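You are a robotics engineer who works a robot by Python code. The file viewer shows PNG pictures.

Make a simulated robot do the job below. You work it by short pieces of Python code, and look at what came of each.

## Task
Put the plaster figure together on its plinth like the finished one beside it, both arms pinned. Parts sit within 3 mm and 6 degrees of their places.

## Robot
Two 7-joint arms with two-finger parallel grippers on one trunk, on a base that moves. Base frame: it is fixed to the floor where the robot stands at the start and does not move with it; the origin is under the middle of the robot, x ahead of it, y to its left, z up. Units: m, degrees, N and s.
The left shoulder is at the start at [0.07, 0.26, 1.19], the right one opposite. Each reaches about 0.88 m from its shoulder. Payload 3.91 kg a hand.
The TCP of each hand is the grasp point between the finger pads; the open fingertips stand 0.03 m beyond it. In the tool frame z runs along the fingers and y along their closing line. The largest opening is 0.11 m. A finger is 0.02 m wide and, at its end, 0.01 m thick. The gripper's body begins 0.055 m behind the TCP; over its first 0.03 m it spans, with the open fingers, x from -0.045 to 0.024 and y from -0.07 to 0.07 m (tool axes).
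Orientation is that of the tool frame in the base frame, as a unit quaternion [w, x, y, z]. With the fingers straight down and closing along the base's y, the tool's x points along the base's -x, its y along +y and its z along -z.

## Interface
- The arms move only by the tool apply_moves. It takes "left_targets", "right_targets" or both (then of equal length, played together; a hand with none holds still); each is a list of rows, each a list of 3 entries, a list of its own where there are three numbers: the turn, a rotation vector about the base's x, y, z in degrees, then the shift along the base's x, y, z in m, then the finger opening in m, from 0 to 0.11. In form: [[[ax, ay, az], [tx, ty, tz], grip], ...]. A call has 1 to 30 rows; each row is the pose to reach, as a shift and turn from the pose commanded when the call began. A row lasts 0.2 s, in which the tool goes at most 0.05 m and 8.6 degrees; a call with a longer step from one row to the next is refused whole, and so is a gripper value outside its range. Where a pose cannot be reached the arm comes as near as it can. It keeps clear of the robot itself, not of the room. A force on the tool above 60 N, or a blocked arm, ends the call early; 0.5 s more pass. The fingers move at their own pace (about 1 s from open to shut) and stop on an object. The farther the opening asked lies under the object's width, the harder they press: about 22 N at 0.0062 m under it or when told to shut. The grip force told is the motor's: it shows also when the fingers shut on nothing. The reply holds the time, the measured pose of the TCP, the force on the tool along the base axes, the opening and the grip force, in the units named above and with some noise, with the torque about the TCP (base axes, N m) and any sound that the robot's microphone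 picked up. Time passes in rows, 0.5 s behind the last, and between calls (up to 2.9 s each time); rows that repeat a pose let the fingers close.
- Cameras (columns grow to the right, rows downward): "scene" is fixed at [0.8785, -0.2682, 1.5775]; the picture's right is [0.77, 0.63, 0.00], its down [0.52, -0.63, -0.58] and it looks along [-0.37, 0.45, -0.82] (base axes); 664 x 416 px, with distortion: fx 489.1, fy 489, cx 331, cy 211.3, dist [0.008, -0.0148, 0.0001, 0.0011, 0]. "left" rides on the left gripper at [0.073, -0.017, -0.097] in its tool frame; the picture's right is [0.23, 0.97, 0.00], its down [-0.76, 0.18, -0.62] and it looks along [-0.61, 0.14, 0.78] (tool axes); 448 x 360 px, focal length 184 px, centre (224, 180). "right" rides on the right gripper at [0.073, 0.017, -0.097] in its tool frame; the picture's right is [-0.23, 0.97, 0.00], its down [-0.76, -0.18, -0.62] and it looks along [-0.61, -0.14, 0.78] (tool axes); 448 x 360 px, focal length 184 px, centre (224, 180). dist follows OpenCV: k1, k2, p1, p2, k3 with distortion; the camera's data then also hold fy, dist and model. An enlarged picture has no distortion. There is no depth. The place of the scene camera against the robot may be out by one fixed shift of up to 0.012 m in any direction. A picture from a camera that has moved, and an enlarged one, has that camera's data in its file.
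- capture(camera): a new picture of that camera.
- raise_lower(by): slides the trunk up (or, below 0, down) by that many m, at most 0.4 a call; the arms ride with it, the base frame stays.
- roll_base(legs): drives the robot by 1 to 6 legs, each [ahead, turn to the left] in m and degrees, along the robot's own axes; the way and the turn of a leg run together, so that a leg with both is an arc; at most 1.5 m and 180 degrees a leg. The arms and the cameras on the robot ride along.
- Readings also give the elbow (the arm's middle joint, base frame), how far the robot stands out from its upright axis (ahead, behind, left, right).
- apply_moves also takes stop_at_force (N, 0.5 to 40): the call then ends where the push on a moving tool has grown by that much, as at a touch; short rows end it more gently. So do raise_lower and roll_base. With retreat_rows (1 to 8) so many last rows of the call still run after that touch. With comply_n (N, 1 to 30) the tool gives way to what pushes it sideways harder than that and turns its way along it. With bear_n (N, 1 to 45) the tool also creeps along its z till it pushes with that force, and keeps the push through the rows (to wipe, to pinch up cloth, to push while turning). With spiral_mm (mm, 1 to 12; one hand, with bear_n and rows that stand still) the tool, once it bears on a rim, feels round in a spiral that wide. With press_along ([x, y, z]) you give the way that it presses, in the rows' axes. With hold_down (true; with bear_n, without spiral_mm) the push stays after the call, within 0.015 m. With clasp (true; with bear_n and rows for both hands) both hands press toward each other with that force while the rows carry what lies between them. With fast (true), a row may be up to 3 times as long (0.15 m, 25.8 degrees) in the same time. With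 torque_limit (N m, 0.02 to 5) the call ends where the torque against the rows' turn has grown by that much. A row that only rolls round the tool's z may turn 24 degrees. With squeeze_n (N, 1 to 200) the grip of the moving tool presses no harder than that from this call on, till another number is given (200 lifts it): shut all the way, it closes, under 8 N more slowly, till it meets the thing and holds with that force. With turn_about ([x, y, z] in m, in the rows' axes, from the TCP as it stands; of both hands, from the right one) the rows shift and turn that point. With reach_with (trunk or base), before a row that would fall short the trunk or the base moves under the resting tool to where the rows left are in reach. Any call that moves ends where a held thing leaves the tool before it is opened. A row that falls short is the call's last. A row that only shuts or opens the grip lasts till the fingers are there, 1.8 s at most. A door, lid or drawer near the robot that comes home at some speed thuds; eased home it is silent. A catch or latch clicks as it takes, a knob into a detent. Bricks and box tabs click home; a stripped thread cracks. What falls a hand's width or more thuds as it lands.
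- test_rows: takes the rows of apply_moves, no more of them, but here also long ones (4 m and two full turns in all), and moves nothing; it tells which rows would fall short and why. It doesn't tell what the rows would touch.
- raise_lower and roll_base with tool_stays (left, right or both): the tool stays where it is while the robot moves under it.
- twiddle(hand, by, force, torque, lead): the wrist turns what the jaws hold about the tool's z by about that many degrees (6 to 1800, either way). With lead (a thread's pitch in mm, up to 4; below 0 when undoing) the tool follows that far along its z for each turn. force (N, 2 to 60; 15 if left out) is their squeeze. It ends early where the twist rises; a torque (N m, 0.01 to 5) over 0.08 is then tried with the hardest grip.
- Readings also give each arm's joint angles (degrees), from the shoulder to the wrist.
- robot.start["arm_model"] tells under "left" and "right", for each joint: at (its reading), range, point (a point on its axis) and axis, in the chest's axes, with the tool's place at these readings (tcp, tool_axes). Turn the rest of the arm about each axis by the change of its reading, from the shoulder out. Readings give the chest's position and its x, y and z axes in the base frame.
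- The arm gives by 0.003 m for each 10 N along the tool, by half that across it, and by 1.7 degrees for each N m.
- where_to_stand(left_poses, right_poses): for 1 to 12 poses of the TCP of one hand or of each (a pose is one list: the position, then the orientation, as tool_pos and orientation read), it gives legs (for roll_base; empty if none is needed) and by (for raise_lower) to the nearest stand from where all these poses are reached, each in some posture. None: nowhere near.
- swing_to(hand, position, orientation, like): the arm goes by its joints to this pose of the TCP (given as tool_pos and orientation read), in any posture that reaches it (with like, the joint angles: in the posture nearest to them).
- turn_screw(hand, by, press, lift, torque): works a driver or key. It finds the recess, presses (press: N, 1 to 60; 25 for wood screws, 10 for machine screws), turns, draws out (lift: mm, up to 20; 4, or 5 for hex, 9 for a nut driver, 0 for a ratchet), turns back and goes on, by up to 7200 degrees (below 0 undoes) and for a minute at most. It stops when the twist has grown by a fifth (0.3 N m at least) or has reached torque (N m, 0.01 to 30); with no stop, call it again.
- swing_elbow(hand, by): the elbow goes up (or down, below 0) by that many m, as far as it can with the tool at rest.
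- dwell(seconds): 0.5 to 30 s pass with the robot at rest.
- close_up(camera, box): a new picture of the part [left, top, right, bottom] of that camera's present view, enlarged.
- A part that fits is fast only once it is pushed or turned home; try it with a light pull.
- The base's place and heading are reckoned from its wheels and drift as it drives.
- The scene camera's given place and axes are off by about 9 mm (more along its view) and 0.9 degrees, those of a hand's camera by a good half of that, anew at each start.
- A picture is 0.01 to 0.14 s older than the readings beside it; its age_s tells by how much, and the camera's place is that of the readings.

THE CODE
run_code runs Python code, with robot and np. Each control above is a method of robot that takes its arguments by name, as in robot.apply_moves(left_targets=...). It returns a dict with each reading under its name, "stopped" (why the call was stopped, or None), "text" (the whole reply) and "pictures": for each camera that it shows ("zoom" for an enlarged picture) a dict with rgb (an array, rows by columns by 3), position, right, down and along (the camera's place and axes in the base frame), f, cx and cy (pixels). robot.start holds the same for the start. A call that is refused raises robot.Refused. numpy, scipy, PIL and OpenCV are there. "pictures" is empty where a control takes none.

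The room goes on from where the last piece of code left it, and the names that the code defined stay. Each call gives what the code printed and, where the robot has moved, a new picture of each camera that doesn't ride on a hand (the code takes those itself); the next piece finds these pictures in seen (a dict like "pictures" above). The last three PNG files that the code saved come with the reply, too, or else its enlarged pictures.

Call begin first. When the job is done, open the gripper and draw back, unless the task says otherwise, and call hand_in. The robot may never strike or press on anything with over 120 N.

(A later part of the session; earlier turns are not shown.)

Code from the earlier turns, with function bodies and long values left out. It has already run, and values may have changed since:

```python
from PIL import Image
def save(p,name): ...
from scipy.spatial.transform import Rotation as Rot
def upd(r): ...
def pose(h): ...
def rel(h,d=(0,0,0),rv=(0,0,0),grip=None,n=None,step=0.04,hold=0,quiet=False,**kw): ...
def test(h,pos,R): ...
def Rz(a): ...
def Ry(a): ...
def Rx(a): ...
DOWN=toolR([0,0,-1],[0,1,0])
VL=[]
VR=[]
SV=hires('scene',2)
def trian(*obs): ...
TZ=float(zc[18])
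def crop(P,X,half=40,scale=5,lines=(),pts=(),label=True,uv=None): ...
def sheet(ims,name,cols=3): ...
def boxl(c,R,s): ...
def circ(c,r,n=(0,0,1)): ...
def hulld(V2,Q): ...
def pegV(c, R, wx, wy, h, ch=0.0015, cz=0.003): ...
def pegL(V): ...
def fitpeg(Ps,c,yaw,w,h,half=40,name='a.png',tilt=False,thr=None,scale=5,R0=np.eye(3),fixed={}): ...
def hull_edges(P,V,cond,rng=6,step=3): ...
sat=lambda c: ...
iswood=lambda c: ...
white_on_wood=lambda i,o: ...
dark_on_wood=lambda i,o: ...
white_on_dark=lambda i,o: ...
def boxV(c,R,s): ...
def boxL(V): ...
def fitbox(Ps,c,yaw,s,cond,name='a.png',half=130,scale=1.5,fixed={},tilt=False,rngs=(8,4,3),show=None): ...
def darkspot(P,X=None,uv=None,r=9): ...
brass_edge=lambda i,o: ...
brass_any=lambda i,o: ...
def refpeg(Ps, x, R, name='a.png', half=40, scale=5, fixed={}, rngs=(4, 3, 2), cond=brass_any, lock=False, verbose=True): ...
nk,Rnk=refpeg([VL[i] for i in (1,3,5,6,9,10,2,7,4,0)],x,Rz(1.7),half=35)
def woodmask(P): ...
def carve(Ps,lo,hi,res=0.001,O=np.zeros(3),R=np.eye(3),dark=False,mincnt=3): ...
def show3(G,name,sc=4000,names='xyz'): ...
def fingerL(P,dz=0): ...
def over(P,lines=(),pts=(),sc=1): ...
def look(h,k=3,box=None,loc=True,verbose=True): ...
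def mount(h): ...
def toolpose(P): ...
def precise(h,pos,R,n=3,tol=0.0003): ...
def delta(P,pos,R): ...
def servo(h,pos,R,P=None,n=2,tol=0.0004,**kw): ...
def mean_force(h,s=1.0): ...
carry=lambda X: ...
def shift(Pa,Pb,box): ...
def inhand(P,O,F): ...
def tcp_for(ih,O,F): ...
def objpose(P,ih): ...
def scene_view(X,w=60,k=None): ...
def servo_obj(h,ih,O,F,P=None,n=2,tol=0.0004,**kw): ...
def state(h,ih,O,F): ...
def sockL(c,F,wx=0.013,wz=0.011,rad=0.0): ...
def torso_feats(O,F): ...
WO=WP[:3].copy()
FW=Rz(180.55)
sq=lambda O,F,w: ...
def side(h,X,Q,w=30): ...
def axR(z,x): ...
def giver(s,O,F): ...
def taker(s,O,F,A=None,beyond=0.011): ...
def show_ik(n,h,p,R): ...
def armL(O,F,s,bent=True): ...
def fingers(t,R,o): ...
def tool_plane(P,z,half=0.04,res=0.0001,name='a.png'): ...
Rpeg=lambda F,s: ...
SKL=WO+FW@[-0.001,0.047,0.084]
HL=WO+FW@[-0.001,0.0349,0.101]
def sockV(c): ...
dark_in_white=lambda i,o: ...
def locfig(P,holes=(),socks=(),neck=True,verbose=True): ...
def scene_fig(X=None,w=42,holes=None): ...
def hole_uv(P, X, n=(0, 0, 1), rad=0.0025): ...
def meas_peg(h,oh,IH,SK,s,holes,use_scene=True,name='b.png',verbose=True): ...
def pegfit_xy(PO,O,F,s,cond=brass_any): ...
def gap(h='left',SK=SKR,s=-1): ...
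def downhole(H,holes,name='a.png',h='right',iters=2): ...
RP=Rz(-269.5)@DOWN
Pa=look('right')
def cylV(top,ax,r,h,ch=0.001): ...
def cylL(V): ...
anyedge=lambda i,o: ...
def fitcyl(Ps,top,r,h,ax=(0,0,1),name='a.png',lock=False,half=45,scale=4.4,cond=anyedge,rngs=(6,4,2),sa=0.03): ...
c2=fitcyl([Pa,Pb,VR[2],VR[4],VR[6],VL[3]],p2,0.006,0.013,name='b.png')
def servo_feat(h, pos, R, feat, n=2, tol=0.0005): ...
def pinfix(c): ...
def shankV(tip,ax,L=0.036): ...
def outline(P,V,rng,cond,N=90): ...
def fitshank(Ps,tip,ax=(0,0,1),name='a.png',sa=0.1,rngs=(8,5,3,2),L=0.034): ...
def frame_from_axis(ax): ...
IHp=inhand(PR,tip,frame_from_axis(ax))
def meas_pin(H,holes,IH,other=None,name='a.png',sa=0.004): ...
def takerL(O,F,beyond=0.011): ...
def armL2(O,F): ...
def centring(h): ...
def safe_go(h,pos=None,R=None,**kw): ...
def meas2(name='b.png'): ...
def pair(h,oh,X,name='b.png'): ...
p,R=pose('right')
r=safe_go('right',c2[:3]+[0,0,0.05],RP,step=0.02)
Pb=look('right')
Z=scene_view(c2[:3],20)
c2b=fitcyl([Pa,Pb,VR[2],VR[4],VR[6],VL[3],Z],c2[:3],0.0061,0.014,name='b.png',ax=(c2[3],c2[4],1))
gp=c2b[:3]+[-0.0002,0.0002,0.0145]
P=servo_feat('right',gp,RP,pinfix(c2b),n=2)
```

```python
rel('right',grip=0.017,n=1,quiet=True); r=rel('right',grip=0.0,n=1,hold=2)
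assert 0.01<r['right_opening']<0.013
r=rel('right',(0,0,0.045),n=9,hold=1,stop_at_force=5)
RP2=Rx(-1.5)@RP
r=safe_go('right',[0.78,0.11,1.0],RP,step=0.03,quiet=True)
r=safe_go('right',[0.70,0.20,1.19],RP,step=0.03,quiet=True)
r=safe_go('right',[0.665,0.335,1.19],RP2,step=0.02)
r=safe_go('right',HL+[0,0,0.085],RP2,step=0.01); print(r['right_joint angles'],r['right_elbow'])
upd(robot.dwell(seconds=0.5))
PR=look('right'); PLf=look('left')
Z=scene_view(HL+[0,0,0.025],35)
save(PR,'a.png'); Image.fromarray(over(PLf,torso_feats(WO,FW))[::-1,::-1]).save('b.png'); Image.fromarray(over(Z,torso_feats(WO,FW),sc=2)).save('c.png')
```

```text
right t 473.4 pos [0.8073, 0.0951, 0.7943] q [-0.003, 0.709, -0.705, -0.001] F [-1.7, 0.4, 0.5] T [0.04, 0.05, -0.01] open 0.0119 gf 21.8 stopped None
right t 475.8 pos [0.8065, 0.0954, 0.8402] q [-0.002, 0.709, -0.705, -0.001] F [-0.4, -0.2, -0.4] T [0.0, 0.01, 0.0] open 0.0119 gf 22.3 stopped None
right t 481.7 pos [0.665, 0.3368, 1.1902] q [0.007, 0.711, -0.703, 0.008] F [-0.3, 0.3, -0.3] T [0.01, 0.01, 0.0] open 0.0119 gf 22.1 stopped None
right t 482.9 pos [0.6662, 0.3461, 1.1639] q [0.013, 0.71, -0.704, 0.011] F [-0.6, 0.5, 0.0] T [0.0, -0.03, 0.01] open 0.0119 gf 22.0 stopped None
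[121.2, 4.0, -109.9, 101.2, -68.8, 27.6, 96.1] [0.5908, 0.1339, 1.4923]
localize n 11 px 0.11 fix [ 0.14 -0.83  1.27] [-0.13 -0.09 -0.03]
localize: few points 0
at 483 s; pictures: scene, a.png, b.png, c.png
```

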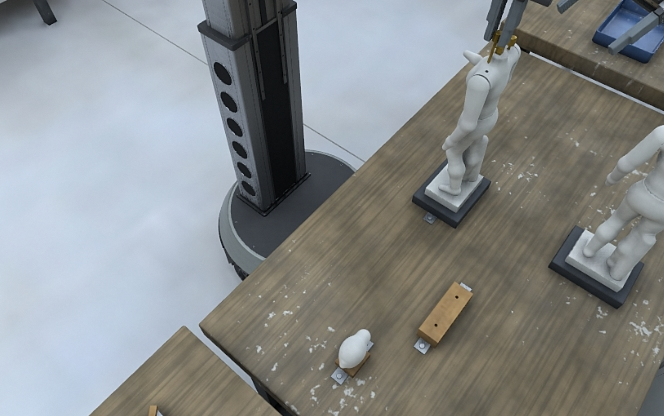

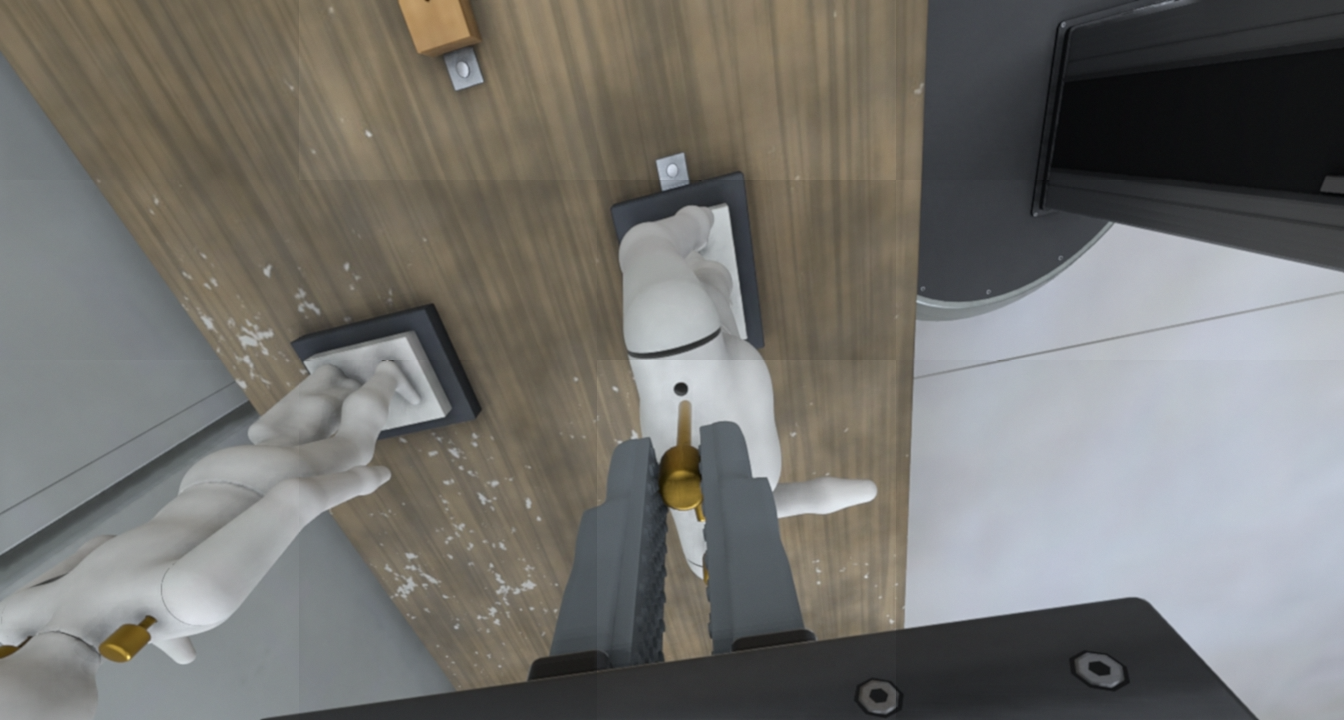

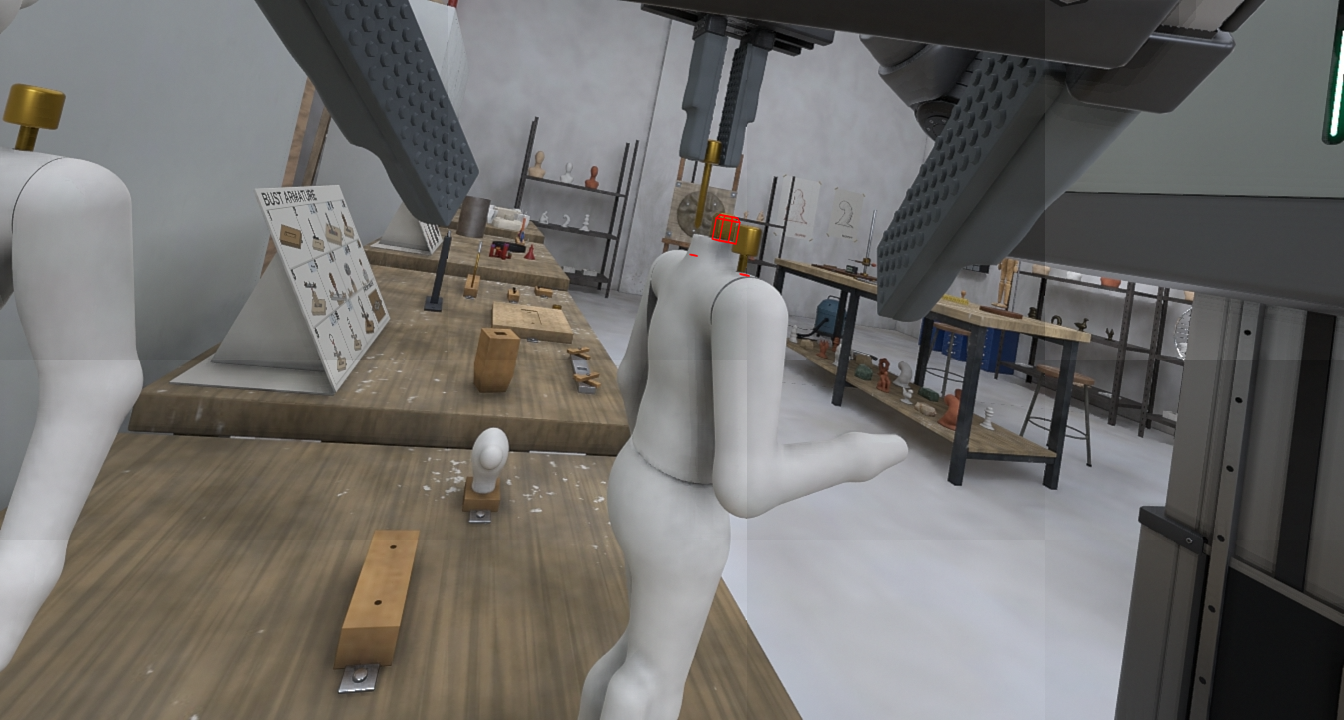

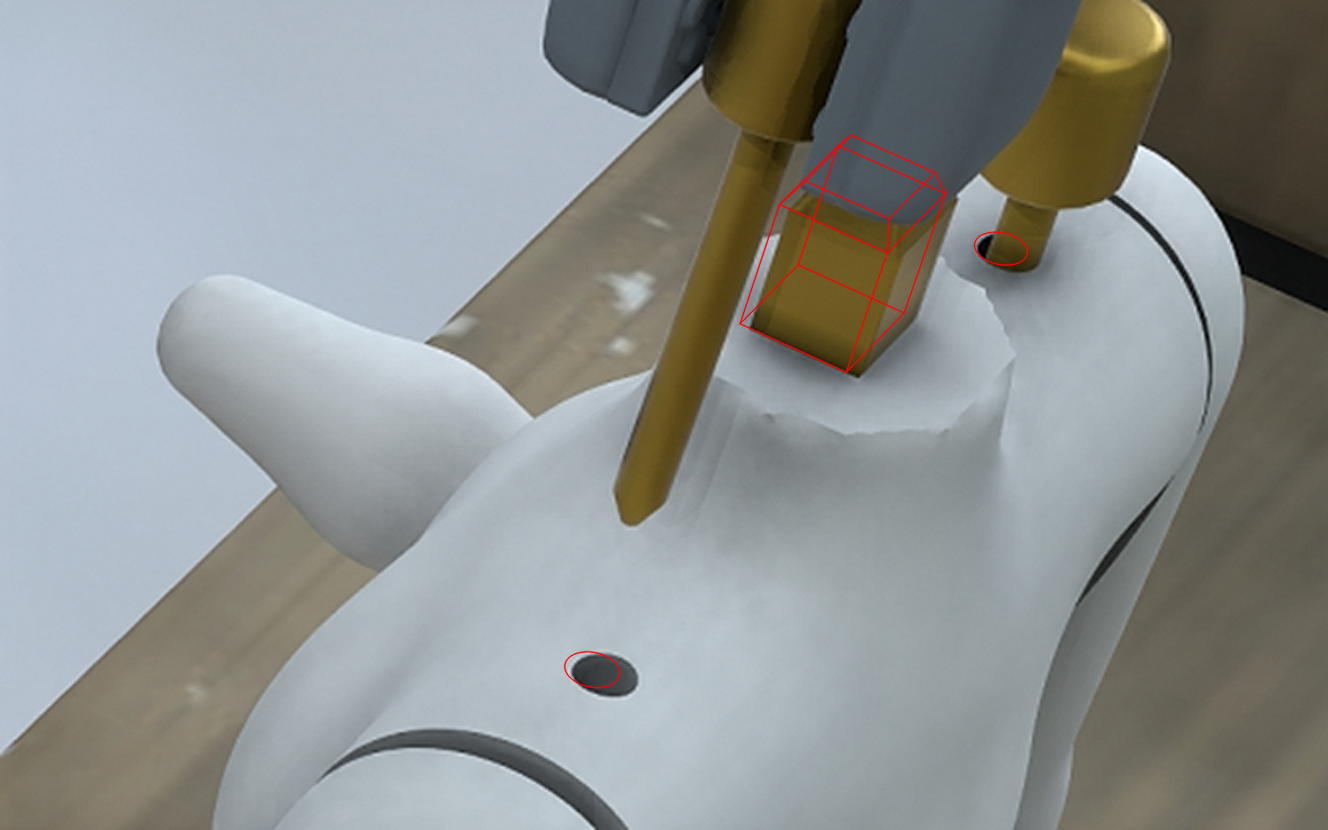

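```python
locfig(PR,[HL],neck=False); PLf['fix']=np.zeros(6); locfig(PLf,[],neck=True); Z=scene_fig(HL+[0,0,0.015],42,[HL])
t,R=toolpose(PR); tip0=t+R@IHp[0]; print((tip0-HL)*1000)
tip,ax=fitshank([PR,PLf,Z],tip0,sa=0.03); print((tip-HL)*1000)
IHp2=inhand(PR,tip,frame_from_axis(ax)); print(IHp2[0],IHp[0])
```

```text
locfig right [-1.85 -0.72  0.71] [-0.12 -0.28 -0.05] holes [[0.1, -0.0]] edges []
  locfig left [-1.02  0.97 -0.58] [ 0.03 -0.02 -0.07] holes [] edges [(20, 0.33)]
[-1.7877 -1.0479 16.4776]
  tip [0.6644 0.3455 1.0944] lean [0.87 2.33] [(68, 0.5), (189, 0.25), (188, 0.48)]
[-1.4455 -1.6816 15.6363]
[-0.0008  0.0003  0.0686] [-0.0014  0.0006  0.0678]
at 483 s; pictures: a.png
```

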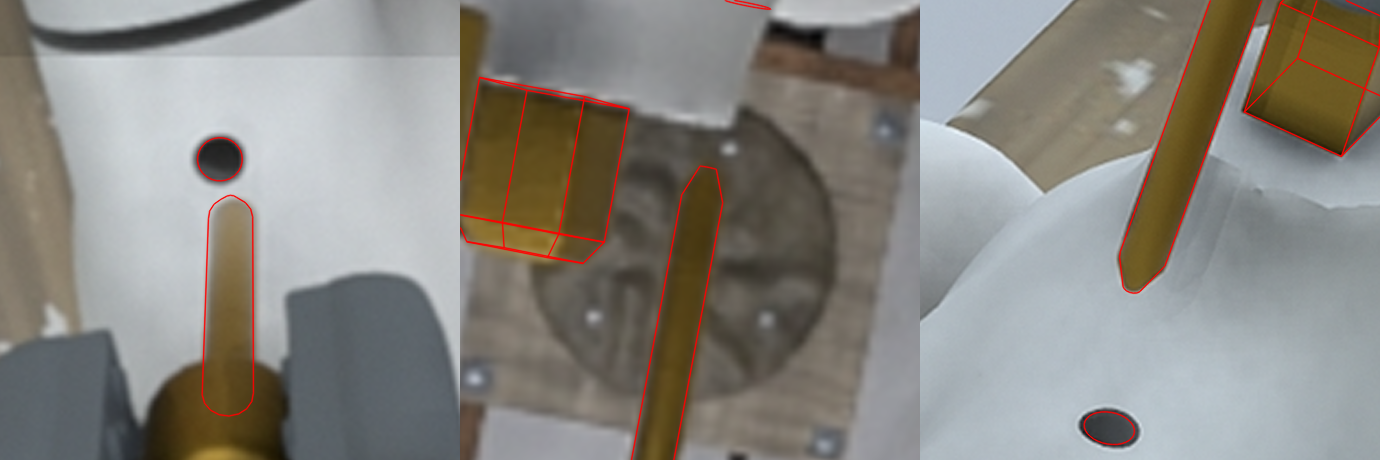

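```python
t,R=toolpose(PR); rv=np.array([1.0,-0.4,0]); R2=Rot.from_rotvec(rv,degrees=True).as_matrix()@R
d=HL+[0,-0.0002,0.006]-R2@IHp2[0]-t; print(d)
r=rel('right',d,rv,n=5,hold=1,stop_at_force=2.5)
PR=look('right',verbose=False); locfig(PR,[HL],neck=False); Z=scene_fig(HL+[0,0,0.015],42,[HL])
tip0,F=objpose(PR,IHp2); print((tip0-HL)*1000)
tip,ax=fitshank([PR,Z],tip0,F[:,2],sa=0.005); print((tip-HL)*1000)
```

```text
[ 0.001   0.0003 -0.0096]
right t 484.8 pos [0.6659, 0.346, 1.1533] q [0.005, 0.711, -0.703, 0.007] F [0.4, 0.3, 0.0] T [-0.02, -0.02, -0.02] open 0.0119 gf 22.5 stopped None
  locfig right [-2.12 -1.87 -0.44] [-0.01 -0.23  0.03] holes [[0.1, -0.1]] edges []
[-0.4442 -1.2775  5.9978]
  tip [0.6654 0.3467 1.0846] lean [0.35 0.45] [(68, 0.03), (172, 0.71)]
[-0.3915 -0.4075  5.8942]
at 485 s; pictures: scene, a.png
```

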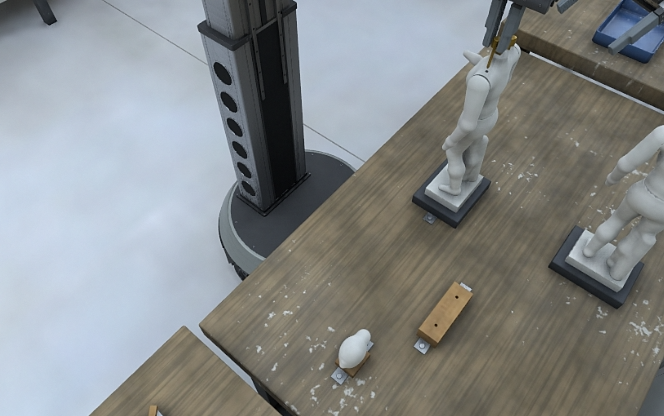

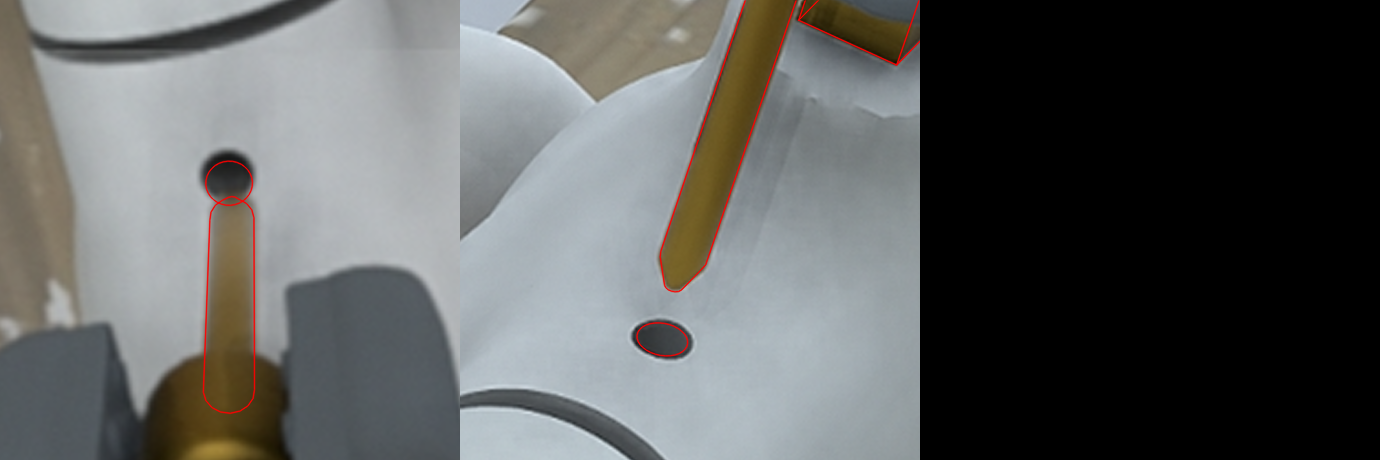

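```python
f0=mean_force('right',1); z0=pose('right')[0][2]-(tip-HL)[2]; print(f0)
r=rel('right',(0.0003,-0.0002,-0.014),n=12,hold=1,stop_at_force=3); print('depth',z0-pose('right')[0][2],mean_force('right',1)-f0)
if not r['stopped']:
    r=rel('right',(0,0,-0.012),n=12,hold=1,stop_at_force=4); print('depth',z0-pose('right')[0][2],mean_force('right',1)-f0)
if not r['stopped']:
    r=rel('right',(0,0,-0.0135),n=14,hold=1,stop_at_force=4); print('depth',z0-pose('right')[0][2],mean_force('right',1)-f0)
Z=scene_view(HL+[0,0,0.01],30); ZL=side('left',HL+[0,0.02,0.01],PLf,w=25)
sheet([Z['rgb'],ZL['rgb'][::-1,::-1]],'a.png',2)
```

```text
[-0.21  0.   -0.07]
right t 488.6 pos [0.6675, 0.3477, 1.1397] q [0.005, 0.71, -0.704, 0.007] F [-0.3, 0.5, -0.6] T [0.01, 0.03, 0.0] open 0.0119 gf 22.3 stopped None
depth 0.007905816841243363 [-0.2  -0.03 -0.33]
right t 492.4 pos [0.6683, 0.3465, 1.1284] q [0.005, 0.71, -0.704, 0.007] F [-1.1, -1.0, 0.5] T [0.0, 0.03, 0.03] open 0.0119 gf 21.6 stopped None
depth 0.01920581684124323 [-0.28 -0.09  0.05]
right t 496.7 pos [0.6673, 0.3472, 1.1168] q [0.005, 0.71, -0.704, 0.007] F [-0.5, -0.4, -0.4] T [-0.01, 0.06, -0.01] open 0.0119 gf 22.0 stopped stopped in row 14 (right hand): the force on the tool changed by as much as was asked; the commanded pose now lies on the row's line, as far along as the tool got
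depth 0.030805816841243283 [-0.23 -0.42  0.41]
at 498 s; pictures: scene, a.png
```

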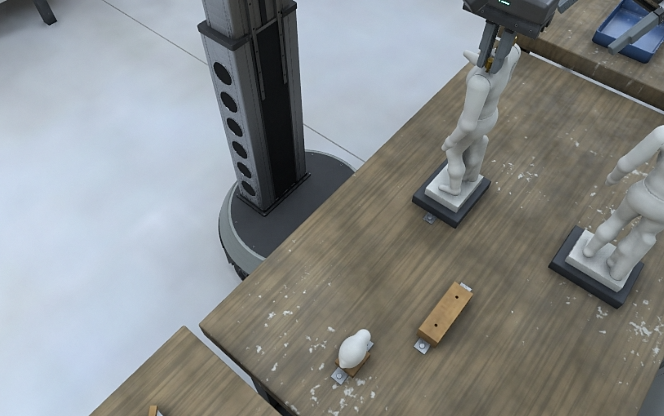

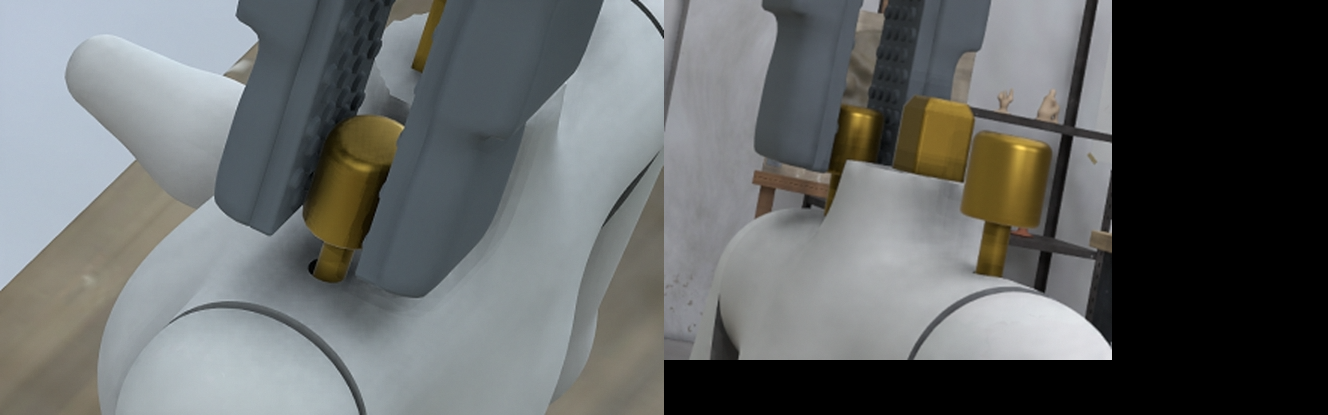

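```python
rel('right',grip=0.022,n=1,hold=1)
rel('right',(0,0,0.075),n=7,stop_at_force=3)
r=safe_go('right',[0.68,0.16,1.18],RP,step=0.03,quiet=True)
rel('right',grip=0.07,n=1,quiet=True)
HV=[]
for p,R in [([0.70,-0.04,0.98],Rz(-270)@DOWN),([0.71,-0.06,0.90],Rz(-280)@Ry(-25)@DOWN),([0.66,-0.05,0.90],Rz(-325)@Ry(-20)@DOWN),([0.73,-0.04,0.92],Rz(-240)@DOWN),([0.75,-0.04,0.90],Rz(-180)@DOWN),([0.67,-0.03,0.92],Rz(-180)@DOWN)]:
    r=safe_go('right',p,R,step=0.03,quiet=True); upd(robot.dwell(seconds=0.5)); HV.append(look('right')); print(r['right_joint angles'])
Hc=np.array([0.727,-0.04,0.785])
sheet([crop(P,Hc,150,1.4) for P in HV],'a.png')
```

```text
right t 498.4 pos [0.6676, 0.3473, 1.1166] q [0.005, 0.71, -0.704, 0.007] F [0.2, 0.2, 0.2] T [0.0, -0.01, 0.0] open 0.0227 gf 0.0 stopped None
right t 502.4 pos [0.6667, 0.3466, 1.1915] q [0.005, 0.71, -0.704, 0.007] F [0.6, -0.1, 0.3] T [-0.01, -0.03, 0.0] open 0.0227 gf 0.0 stopped None
localize n 37 px 0.11 fix [-0.   -0.25  1.  ] [ 0.05 -0.05  0.07]
[103.2, 51.2, -124.9, 96.1, -64.4, 5.8, 43.9]
localize n 24 px 0.17 fix [-0.37  0.34  1.22] [-0.04  0.01 -0.  ]
[85.7, 58.5, -119.0, 79.1, -43.1, 24.3, 36.2]
localize n 22 px 0.17 fix [ 0.19 -0.2   1.38] [-0.02  0.05 -0.01]
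[83.2, 69.9, -113.6, 106.0, -41.3, -9.5, 85.7]
localize n 38 px 0.13 fix [-0.23 -0.14  1.51] [-0.02  0.02  0.08]
[95.5, 45.6, -126.6, 84.9, -57.7, 6.4, 10.4]
localize n 26 px 0.11 fix [-0.32  0.07  1.38] [0.06 0.05 0.02]
[91.3, 41.9, -124.6, 76.0, -57.4, 8.7, -53.9]
localize n 24 px 0.12 fix [0.49 0.34 0.02] [0.03 0.02 0.04]
[94.7, 52.8, -122.7, 99.9, -61.0, -2.2, -43.7]
at 521 s; pictures: scene, a.png
```

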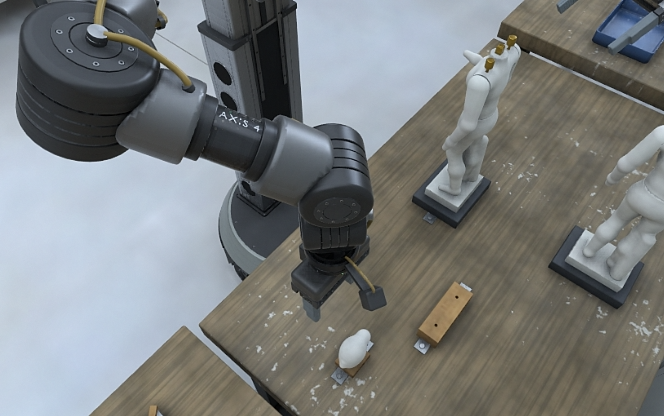

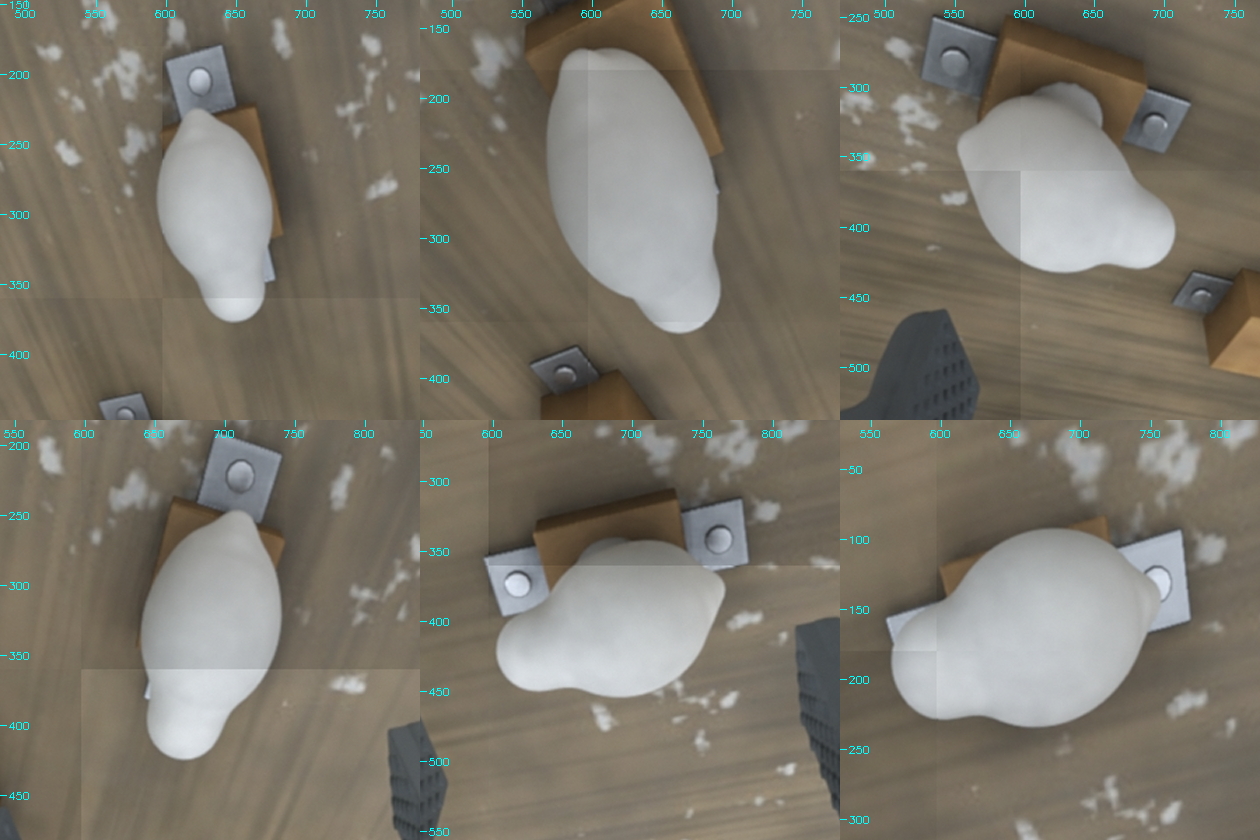

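```python
b1=trian((HV[0],624,206),(HV[2],550,282),(HV[3],711,222),(HV[4],763,342)); b2=trian((HV[2],693,328),(HV[4],618,374)); print(b1,b2)
sc_=(b1[0]+b2[0])/2; print(sc_)
brown=lambda i,o: sat(i)>0.55 and sat(o)<0.5
stn=fitbox(HV+[VR[6],VR[2],SV],[sc_[0],sc_[1],TZ],0.24,(0.035,0.045,0.018),brown,fixed=[2],half=110,scale=1.8,rngs=(12,8,4,3))
Zs=scene_view(Hc,30)
OH=np.array([stn[0],stn[1],TZ+stn[6]]); FH=Rz(-89.76)
GH=carve(HV+[VR[i] for i in (2,3,4,5,6)]+[Zs,VL[3]],[-0.045,-0.03,0.001],[0.04,0.03,0.085],O=OH,R=FH,res=0.0007); show3(GH,'b.png',5000)
for z in (0.005,0.02,0.03,0.035,0.04,0.045,0.05,0.06):
    g=GH[np.abs(GH[:,2]-z)<0.0005]
    if len(g): print(z,g.min(0)[:2]*1000,g.max(0)[:2]*1000)
print(GH[:,2].max())
```

```text
(array([ 0.7261, -0.0731,  0.7272]), array([0.5577, 0.324 , 0.1599, 0.6878])) (array([0.7258, 0.0008, 0.7272]), array([0.4008, 0.4008]))
[ 0.726  -0.0362  0.7272]
foot [ 0.7264 -0.0363  0.7218] yaw 0.28 size [39.23 48.87 15.46] tilt [-0. -0.] n,med [(13, 0.71), (20, 0.27), (31, 0.34), (8, 0.29), (36, 0.05), (11, 1.42)]
0.005 [-18.4 -13.2] [21.5 12.7]
0.02 [-25.4 -17.4] [29.2 14.8]
0.03 [-31.  -19.5] [33.4 18.3]
0.035 [-33.1 -20.2] [32.7 19.7]
0.04 [-34.5 -20.9] [31.3 20.4]
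0.045 [-37.3 -20.2] [29.2 20.4]
0.05 [-37.3 -19.5] [27.1 19. ]
0.06 [-30.3 -14.6] [20.8 14.8]
0.07800000000000001
at 521 s; pictures: a.png, b.png
```

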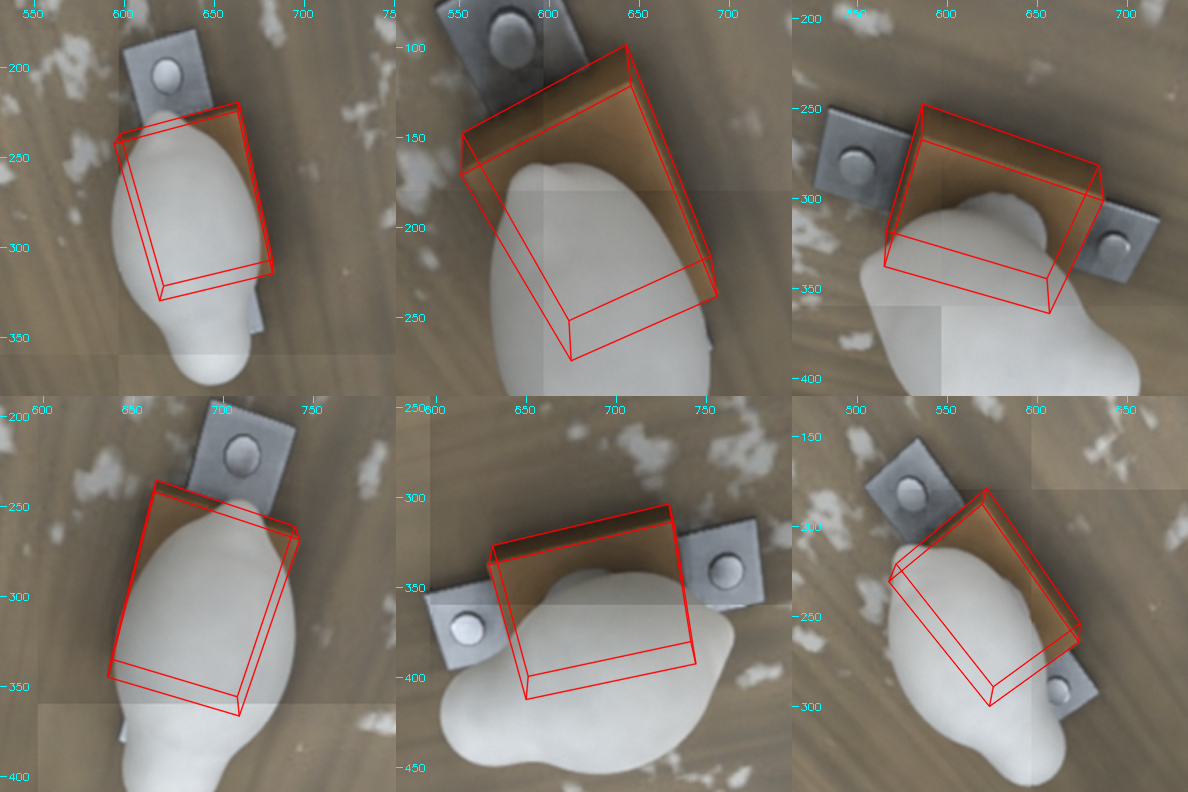

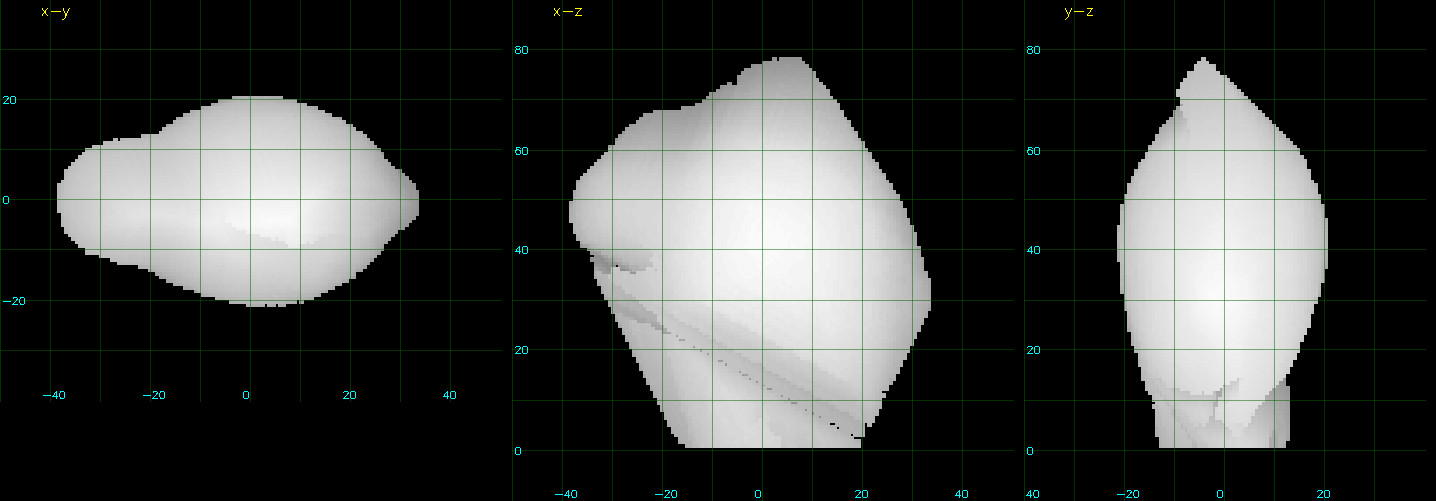

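```python
OH=np.array([0.7262,-0.0362,TZ+0.0155]); gH=OH+FH@[0.003,0,0.054]; RGh=Rz(-89.76)@DOWN
r=safe_go('right',gH+[0,0,0.07],Rz(-120)@DOWN,step=0.02,quiet=True)
r=safe_go('right',gH+[0,0,0.045],RGh,step=0.02); print(r['right_joint angles'])
rel('right',grip=0.062,n=1,quiet=True)
P=servo('right',gH,RGh,n=2,stop_at_force=3,tol=0.0006)
P0=P; tool_plane(P,0.015)
```

```text
right t 524.4 pos [0.7262, -0.0396, 0.8368] q [-0.004, 0.705, 0.709, 0.001] F [-0.4, 0.8, 0.9] T [-0.01, -0.01, 0.01] open 0.07 gf 0.0 stopped None
[85.6, 43.0, -125.5, 77.5, -51.5, 5.0, -142.9]
  err mm [ -0.6   -1.93 -46.58] deg [-0.32 -0.17  0.08] n 26
  err mm [-0.14 -0.2  -0.55] deg [0.03 0.07 0.15] n 14
  err mm [0.57 0.3  0.63] deg [0.04 0.09 0.16] n 13
at 528 s; pictures: scene, a.png
```

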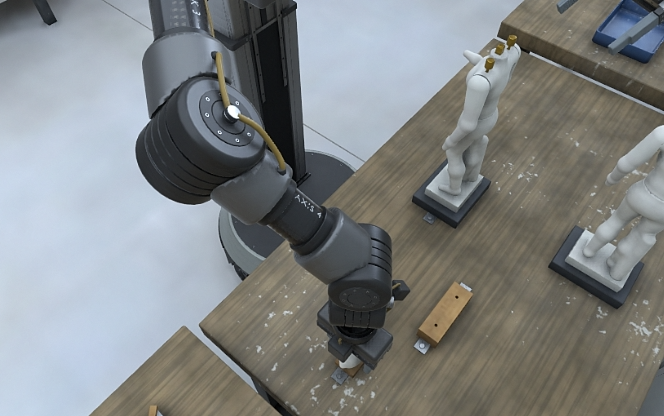

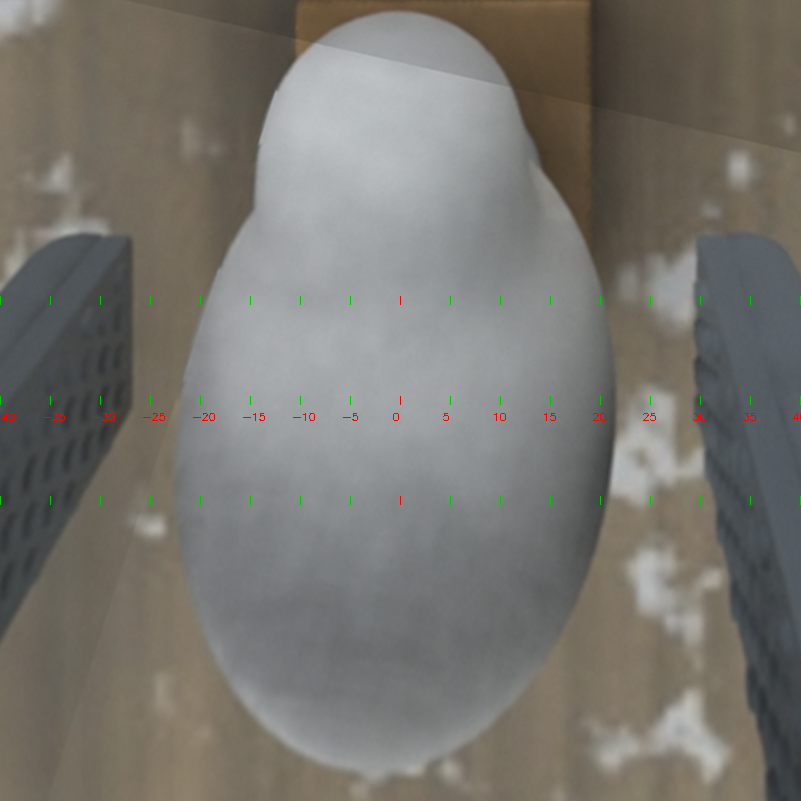

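```python
rel('right',grip=0.047,n=1,quiet=True); r=rel('right',grip=0.0,n=1,hold=2); print(mean_force('right'))
P1=look('right')
r=rel('right',(0,0,0.006),n=4,hold=1,stop_at_force=6); print(mean_force('right',2))
P2=look('right')
sheet([Q_['rgb'][250:720,480:900] for Q_ in (P0,P1,P2)],'a.png')
```

```text
right t 529.5 pos [0.7254, -0.0414, 0.7884] q [0.001, 0.706, 0.708, -0.001] F [-0.3, -0.2, -0.8] T [0.02, 0.01, -0.03] open 0.0408 gf 22.2 stopped None
[-0.02 -0.17 -0.11]
localize n 21 px 0.15 fix [-0.72  0.15  2.14] [-0.02 -0.09  0.  ]
right t 531.7 pos [0.7247, -0.0409, 0.7945] q [0.0, 0.706, 0.708, 0.0] F [0.3, -1.1, -0.4] T [-0.02, 0.01, 0.02] open 0.0408 gf 21.8 stopped None
[-0.05  0.01 -1.06]
localize n 18 px 0.17 fix [ 0.08 -0.41  0.81] [-0.04  0.04  0.1 ]
at 534 s; pictures: scene, a.png
```

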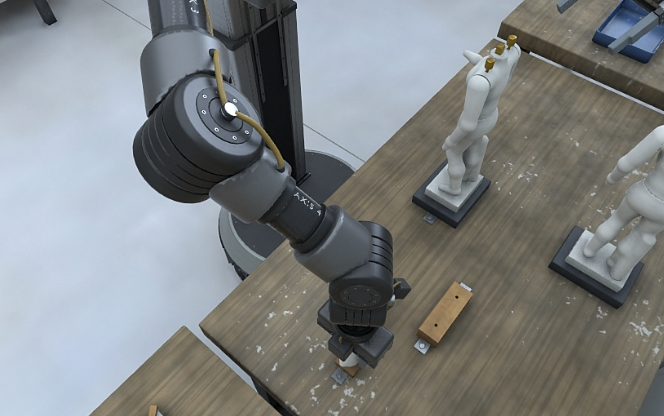

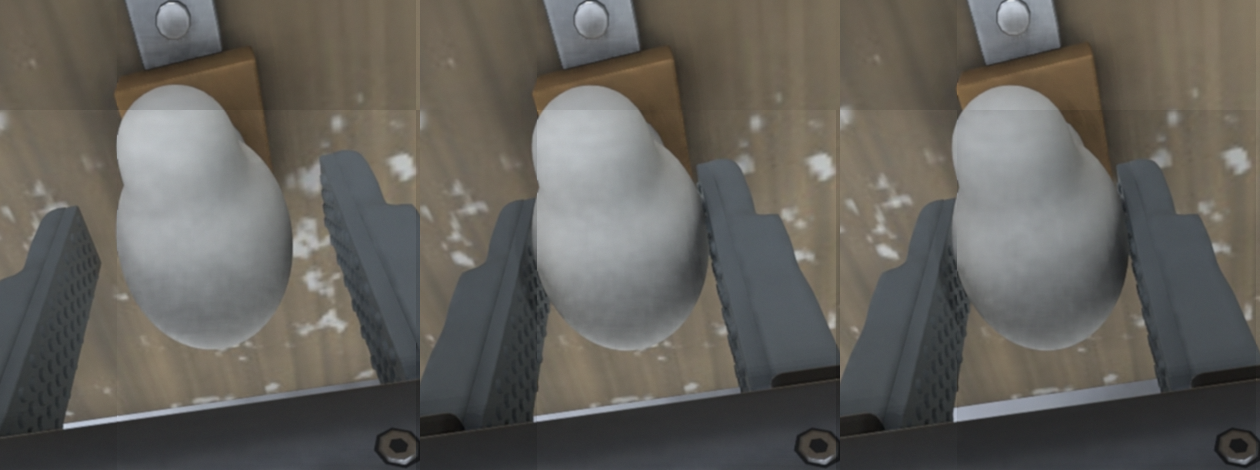

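```python
r=rel('right',(0,0,0.05),n=8,hold=1,stop_at_force=5)
r=safe_go('right',[0.70,0.03,0.92],Rz(-120)@DOWN,step=0.02,quiet=True); upd(robot.dwell(seconds=0.5))
Pa=look('right'); Zs=scene_view(OH,20)
r=safe_go('right',[0.68,0.0,0.92],Rz(-180)@DOWN,step=0.02,quiet=True); upd(robot.dwell(seconds=0.5))
Pb=look('right'); Zs2=scene_view(OH,20)
sheet([crop(Pa,OH,60,3.5),crop(Pb,OH,60,3.5),Zs2['rgb'][:,120:540]],'b.png')
```

```text
right t 536.1 pos [0.7251, -0.0414, 0.8456] q [0.001, 0.706, 0.708, 0.0] F [0.7, -0.2, -1.4] T [-0.05, 0.01, 0.0] open 0.0408 gf 22.4 stopped None
localize n 17 px 0.1 fix [-0.33 -0.1   1.3 ] [ 0.   -0.03 -0.01]
localize n 18 px 0.11 fix [ 0.93 -0.02  1.69] [ 0.02 -0.05  0.03]
at 541 s; pictures: scene, b.png
```

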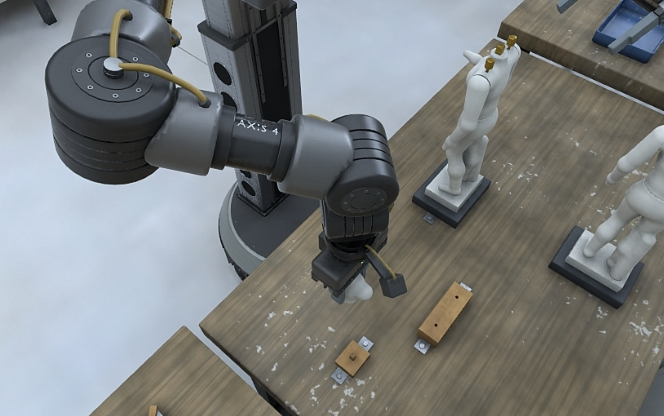

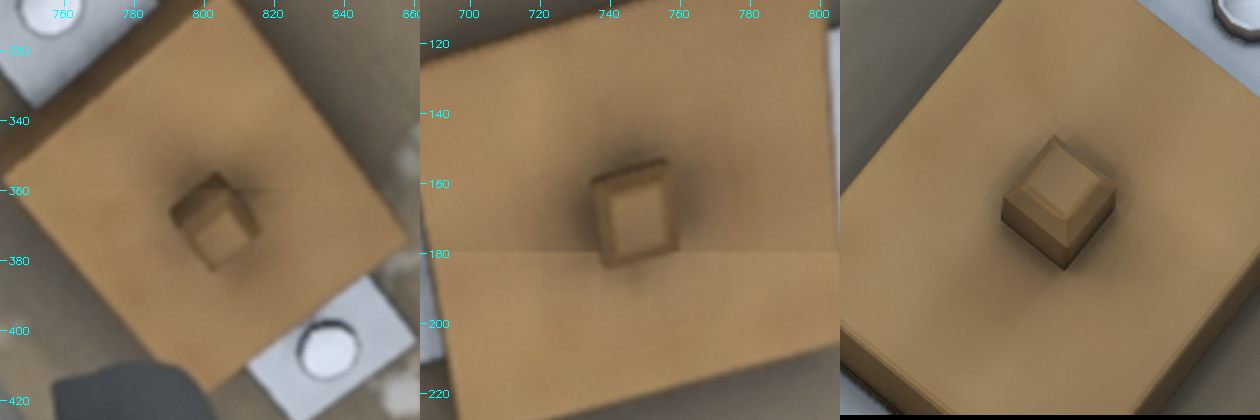

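```python
IHh=inhand(P1,OH,FH); print(IHh[0])
NK=WO+FW@[0.001,0,0.1136]
ph,Rh=tcp_for(IHh,NK+[0,0,0.05],FW)
r=safe_go('right',[0.66,0.12,1.18],Rh,step=0.025,quiet=True)
r=safe_go('right',[0.665,0.28,ph[2]+0.005],Rh,step=0.025,quiet=True)
r=safe_go('right',ph,Rh,step=0.015); print(r['right_joint angles'])
r=safe_go('left',[0.745,0.53,1.06],Rz(-118)@Ry(-75)@DOWN,step=0.02,astep=5); print(r['left_joint angles'])
upd(robot.dwell(seconds=0.5))
PR=look('right'); O,F=objpose(PR,IHh); print((O-NK)*1000)
PLf=look('left')
Image.fromarray(over(PLf,torso_feats(WO,FW)+sq(O,F,0.0106))[::-1,::-1]).save('a.png')
ZL=side('left',(O+NK)/2,PLf,w=36); Image.fromarray(over(ZL,torso_feats(WO,FW)+sq(O,F,0.0106),sc=2)[::-1,::-1]).save('b.png')
```

```text
[0.0036 0.     0.0532]
right t 547.8 pos [0.6608, 0.3809, 1.1946] q [0.0, 1.0, 0.003, 0.0] F [-0.2, -0.1, -1.1] T [0.04, -0.02, -0.04] open 0.0408 gf 22.1 stopped None
[126.2, 0.9, -107.1, 96.4, -69.2, 34.1, 6.2]
left t 549.3 pos [0.7434, 0.5337, 1.0591] q [0.312, 0.679, 0.409, -0.523] F [-0.1, -0.7, -0.5] T [0.03, 0.01, 0.0] open 0.1098 gf 0.1 stopped None
[86.1, 32.0, -109.9, 68.5, -26.2, 75.9, 44.1]
localize n 16 px 0.07 fix [0.43 0.01 0.31] [ 0.01 -0.07  0.1 ]
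[ 1.9524 -0.8757 49.0845]
localize: few points 0
at 550 s; pictures: scene, a.png, b.png
```

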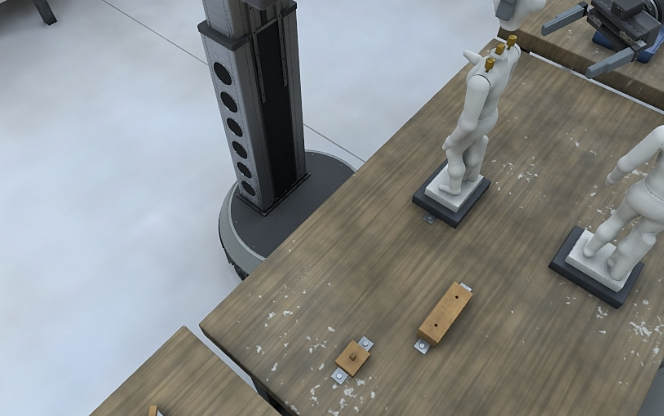

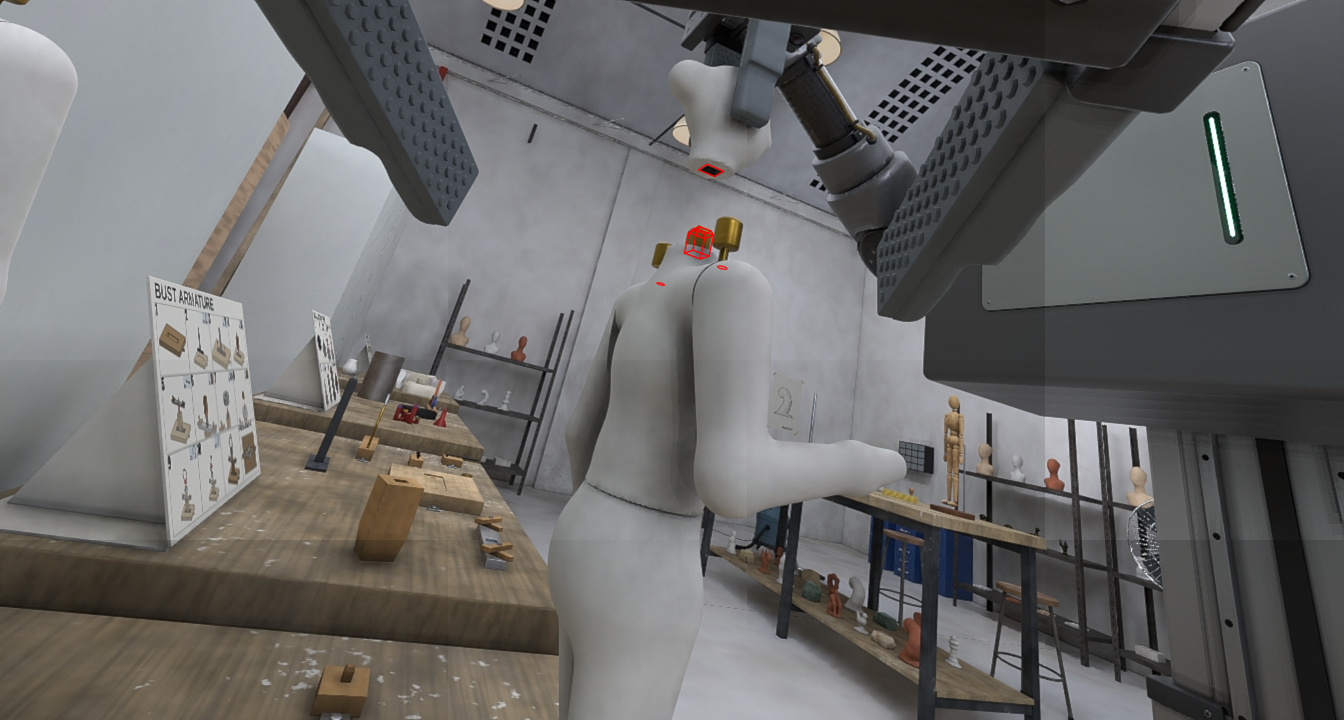

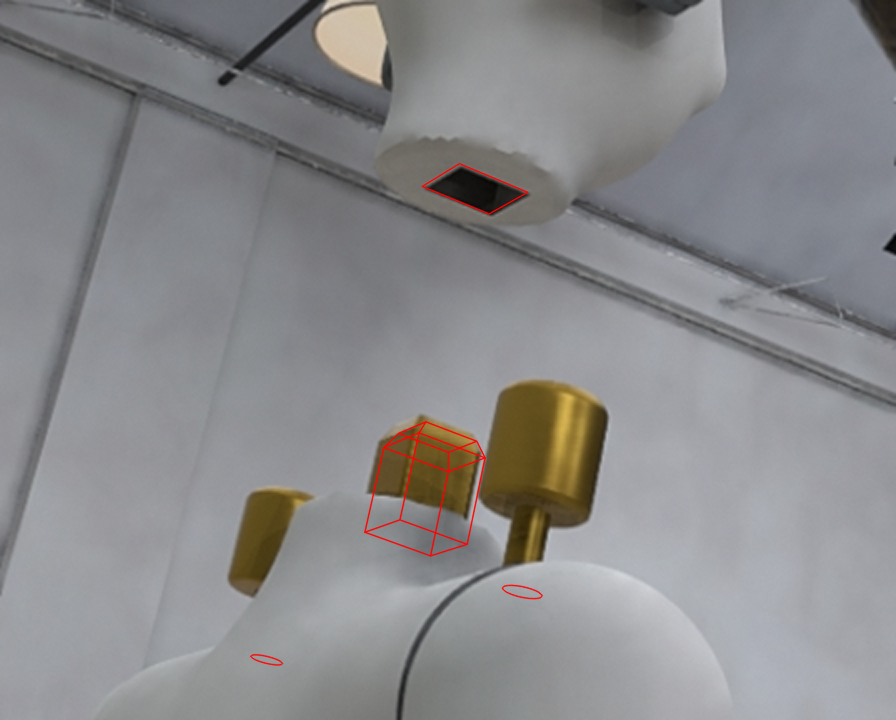

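```python
Z=scene_view(NK+[0,0,0.005],25)
nk3,Rnk3=refpeg([Z,ZL],np.r_[NK,0,nk[4:]],FW,lock=True,name=None,rngs=(4,3,2),fixed={3:0,4:0,5:0,2:NK[2]}); print((nk3[:3]-NK)*1000)
NK2=NK+[0.001,0.0002,0]
P=servo_obj('right',IHh,NK2+[0,0,0.019],FW,P=PR,n=2,stop_at_force=2.5)
O,F=objpose(P,IHh)
def two(name='b.png'):
    ZL=side('left',NK+[0,0,0.012],PLf,w=18); Z=scene_view(NK+[0,0,0.012],22)
    L=pegL(pegV(NK2,FW,*nk[4:]))+sq(O,F,0.0106)+[circ(O,0.0125),circ(NK2,0.0125)]
    sheet([over(ZL,L,sc=2)[::-1,::-1],over(Z,L,sc=1.5)],name,2); return ZL,Z
ZL,Z=two()
```

```text
foot [0.6645 0.3819 1.0913] dims [ 9.7   9.81 13.69  1.09  2.11] R [[-1.0, -0.0096, -0.0], [0.0096, -1.0, 0.0], [-0.0, 0.0, 1.0]] n,med [(289, 0.64), (88, 1.54)]
[ 0.9715 -0.1754 -0.0001]
  obj err mm [ -0.95   1.08 -30.08] deg [ 0.31 -0.33  0.04] n 16
  obj err mm [ 0.97  1.41 -0.04] deg [-0.04  0.1   0.  ] n 21
  obj err mm [-0.25 -1.14 -0.83] deg [-0.03  0.04  0.04] n 20
at 552 s; pictures: scene, b.png
```

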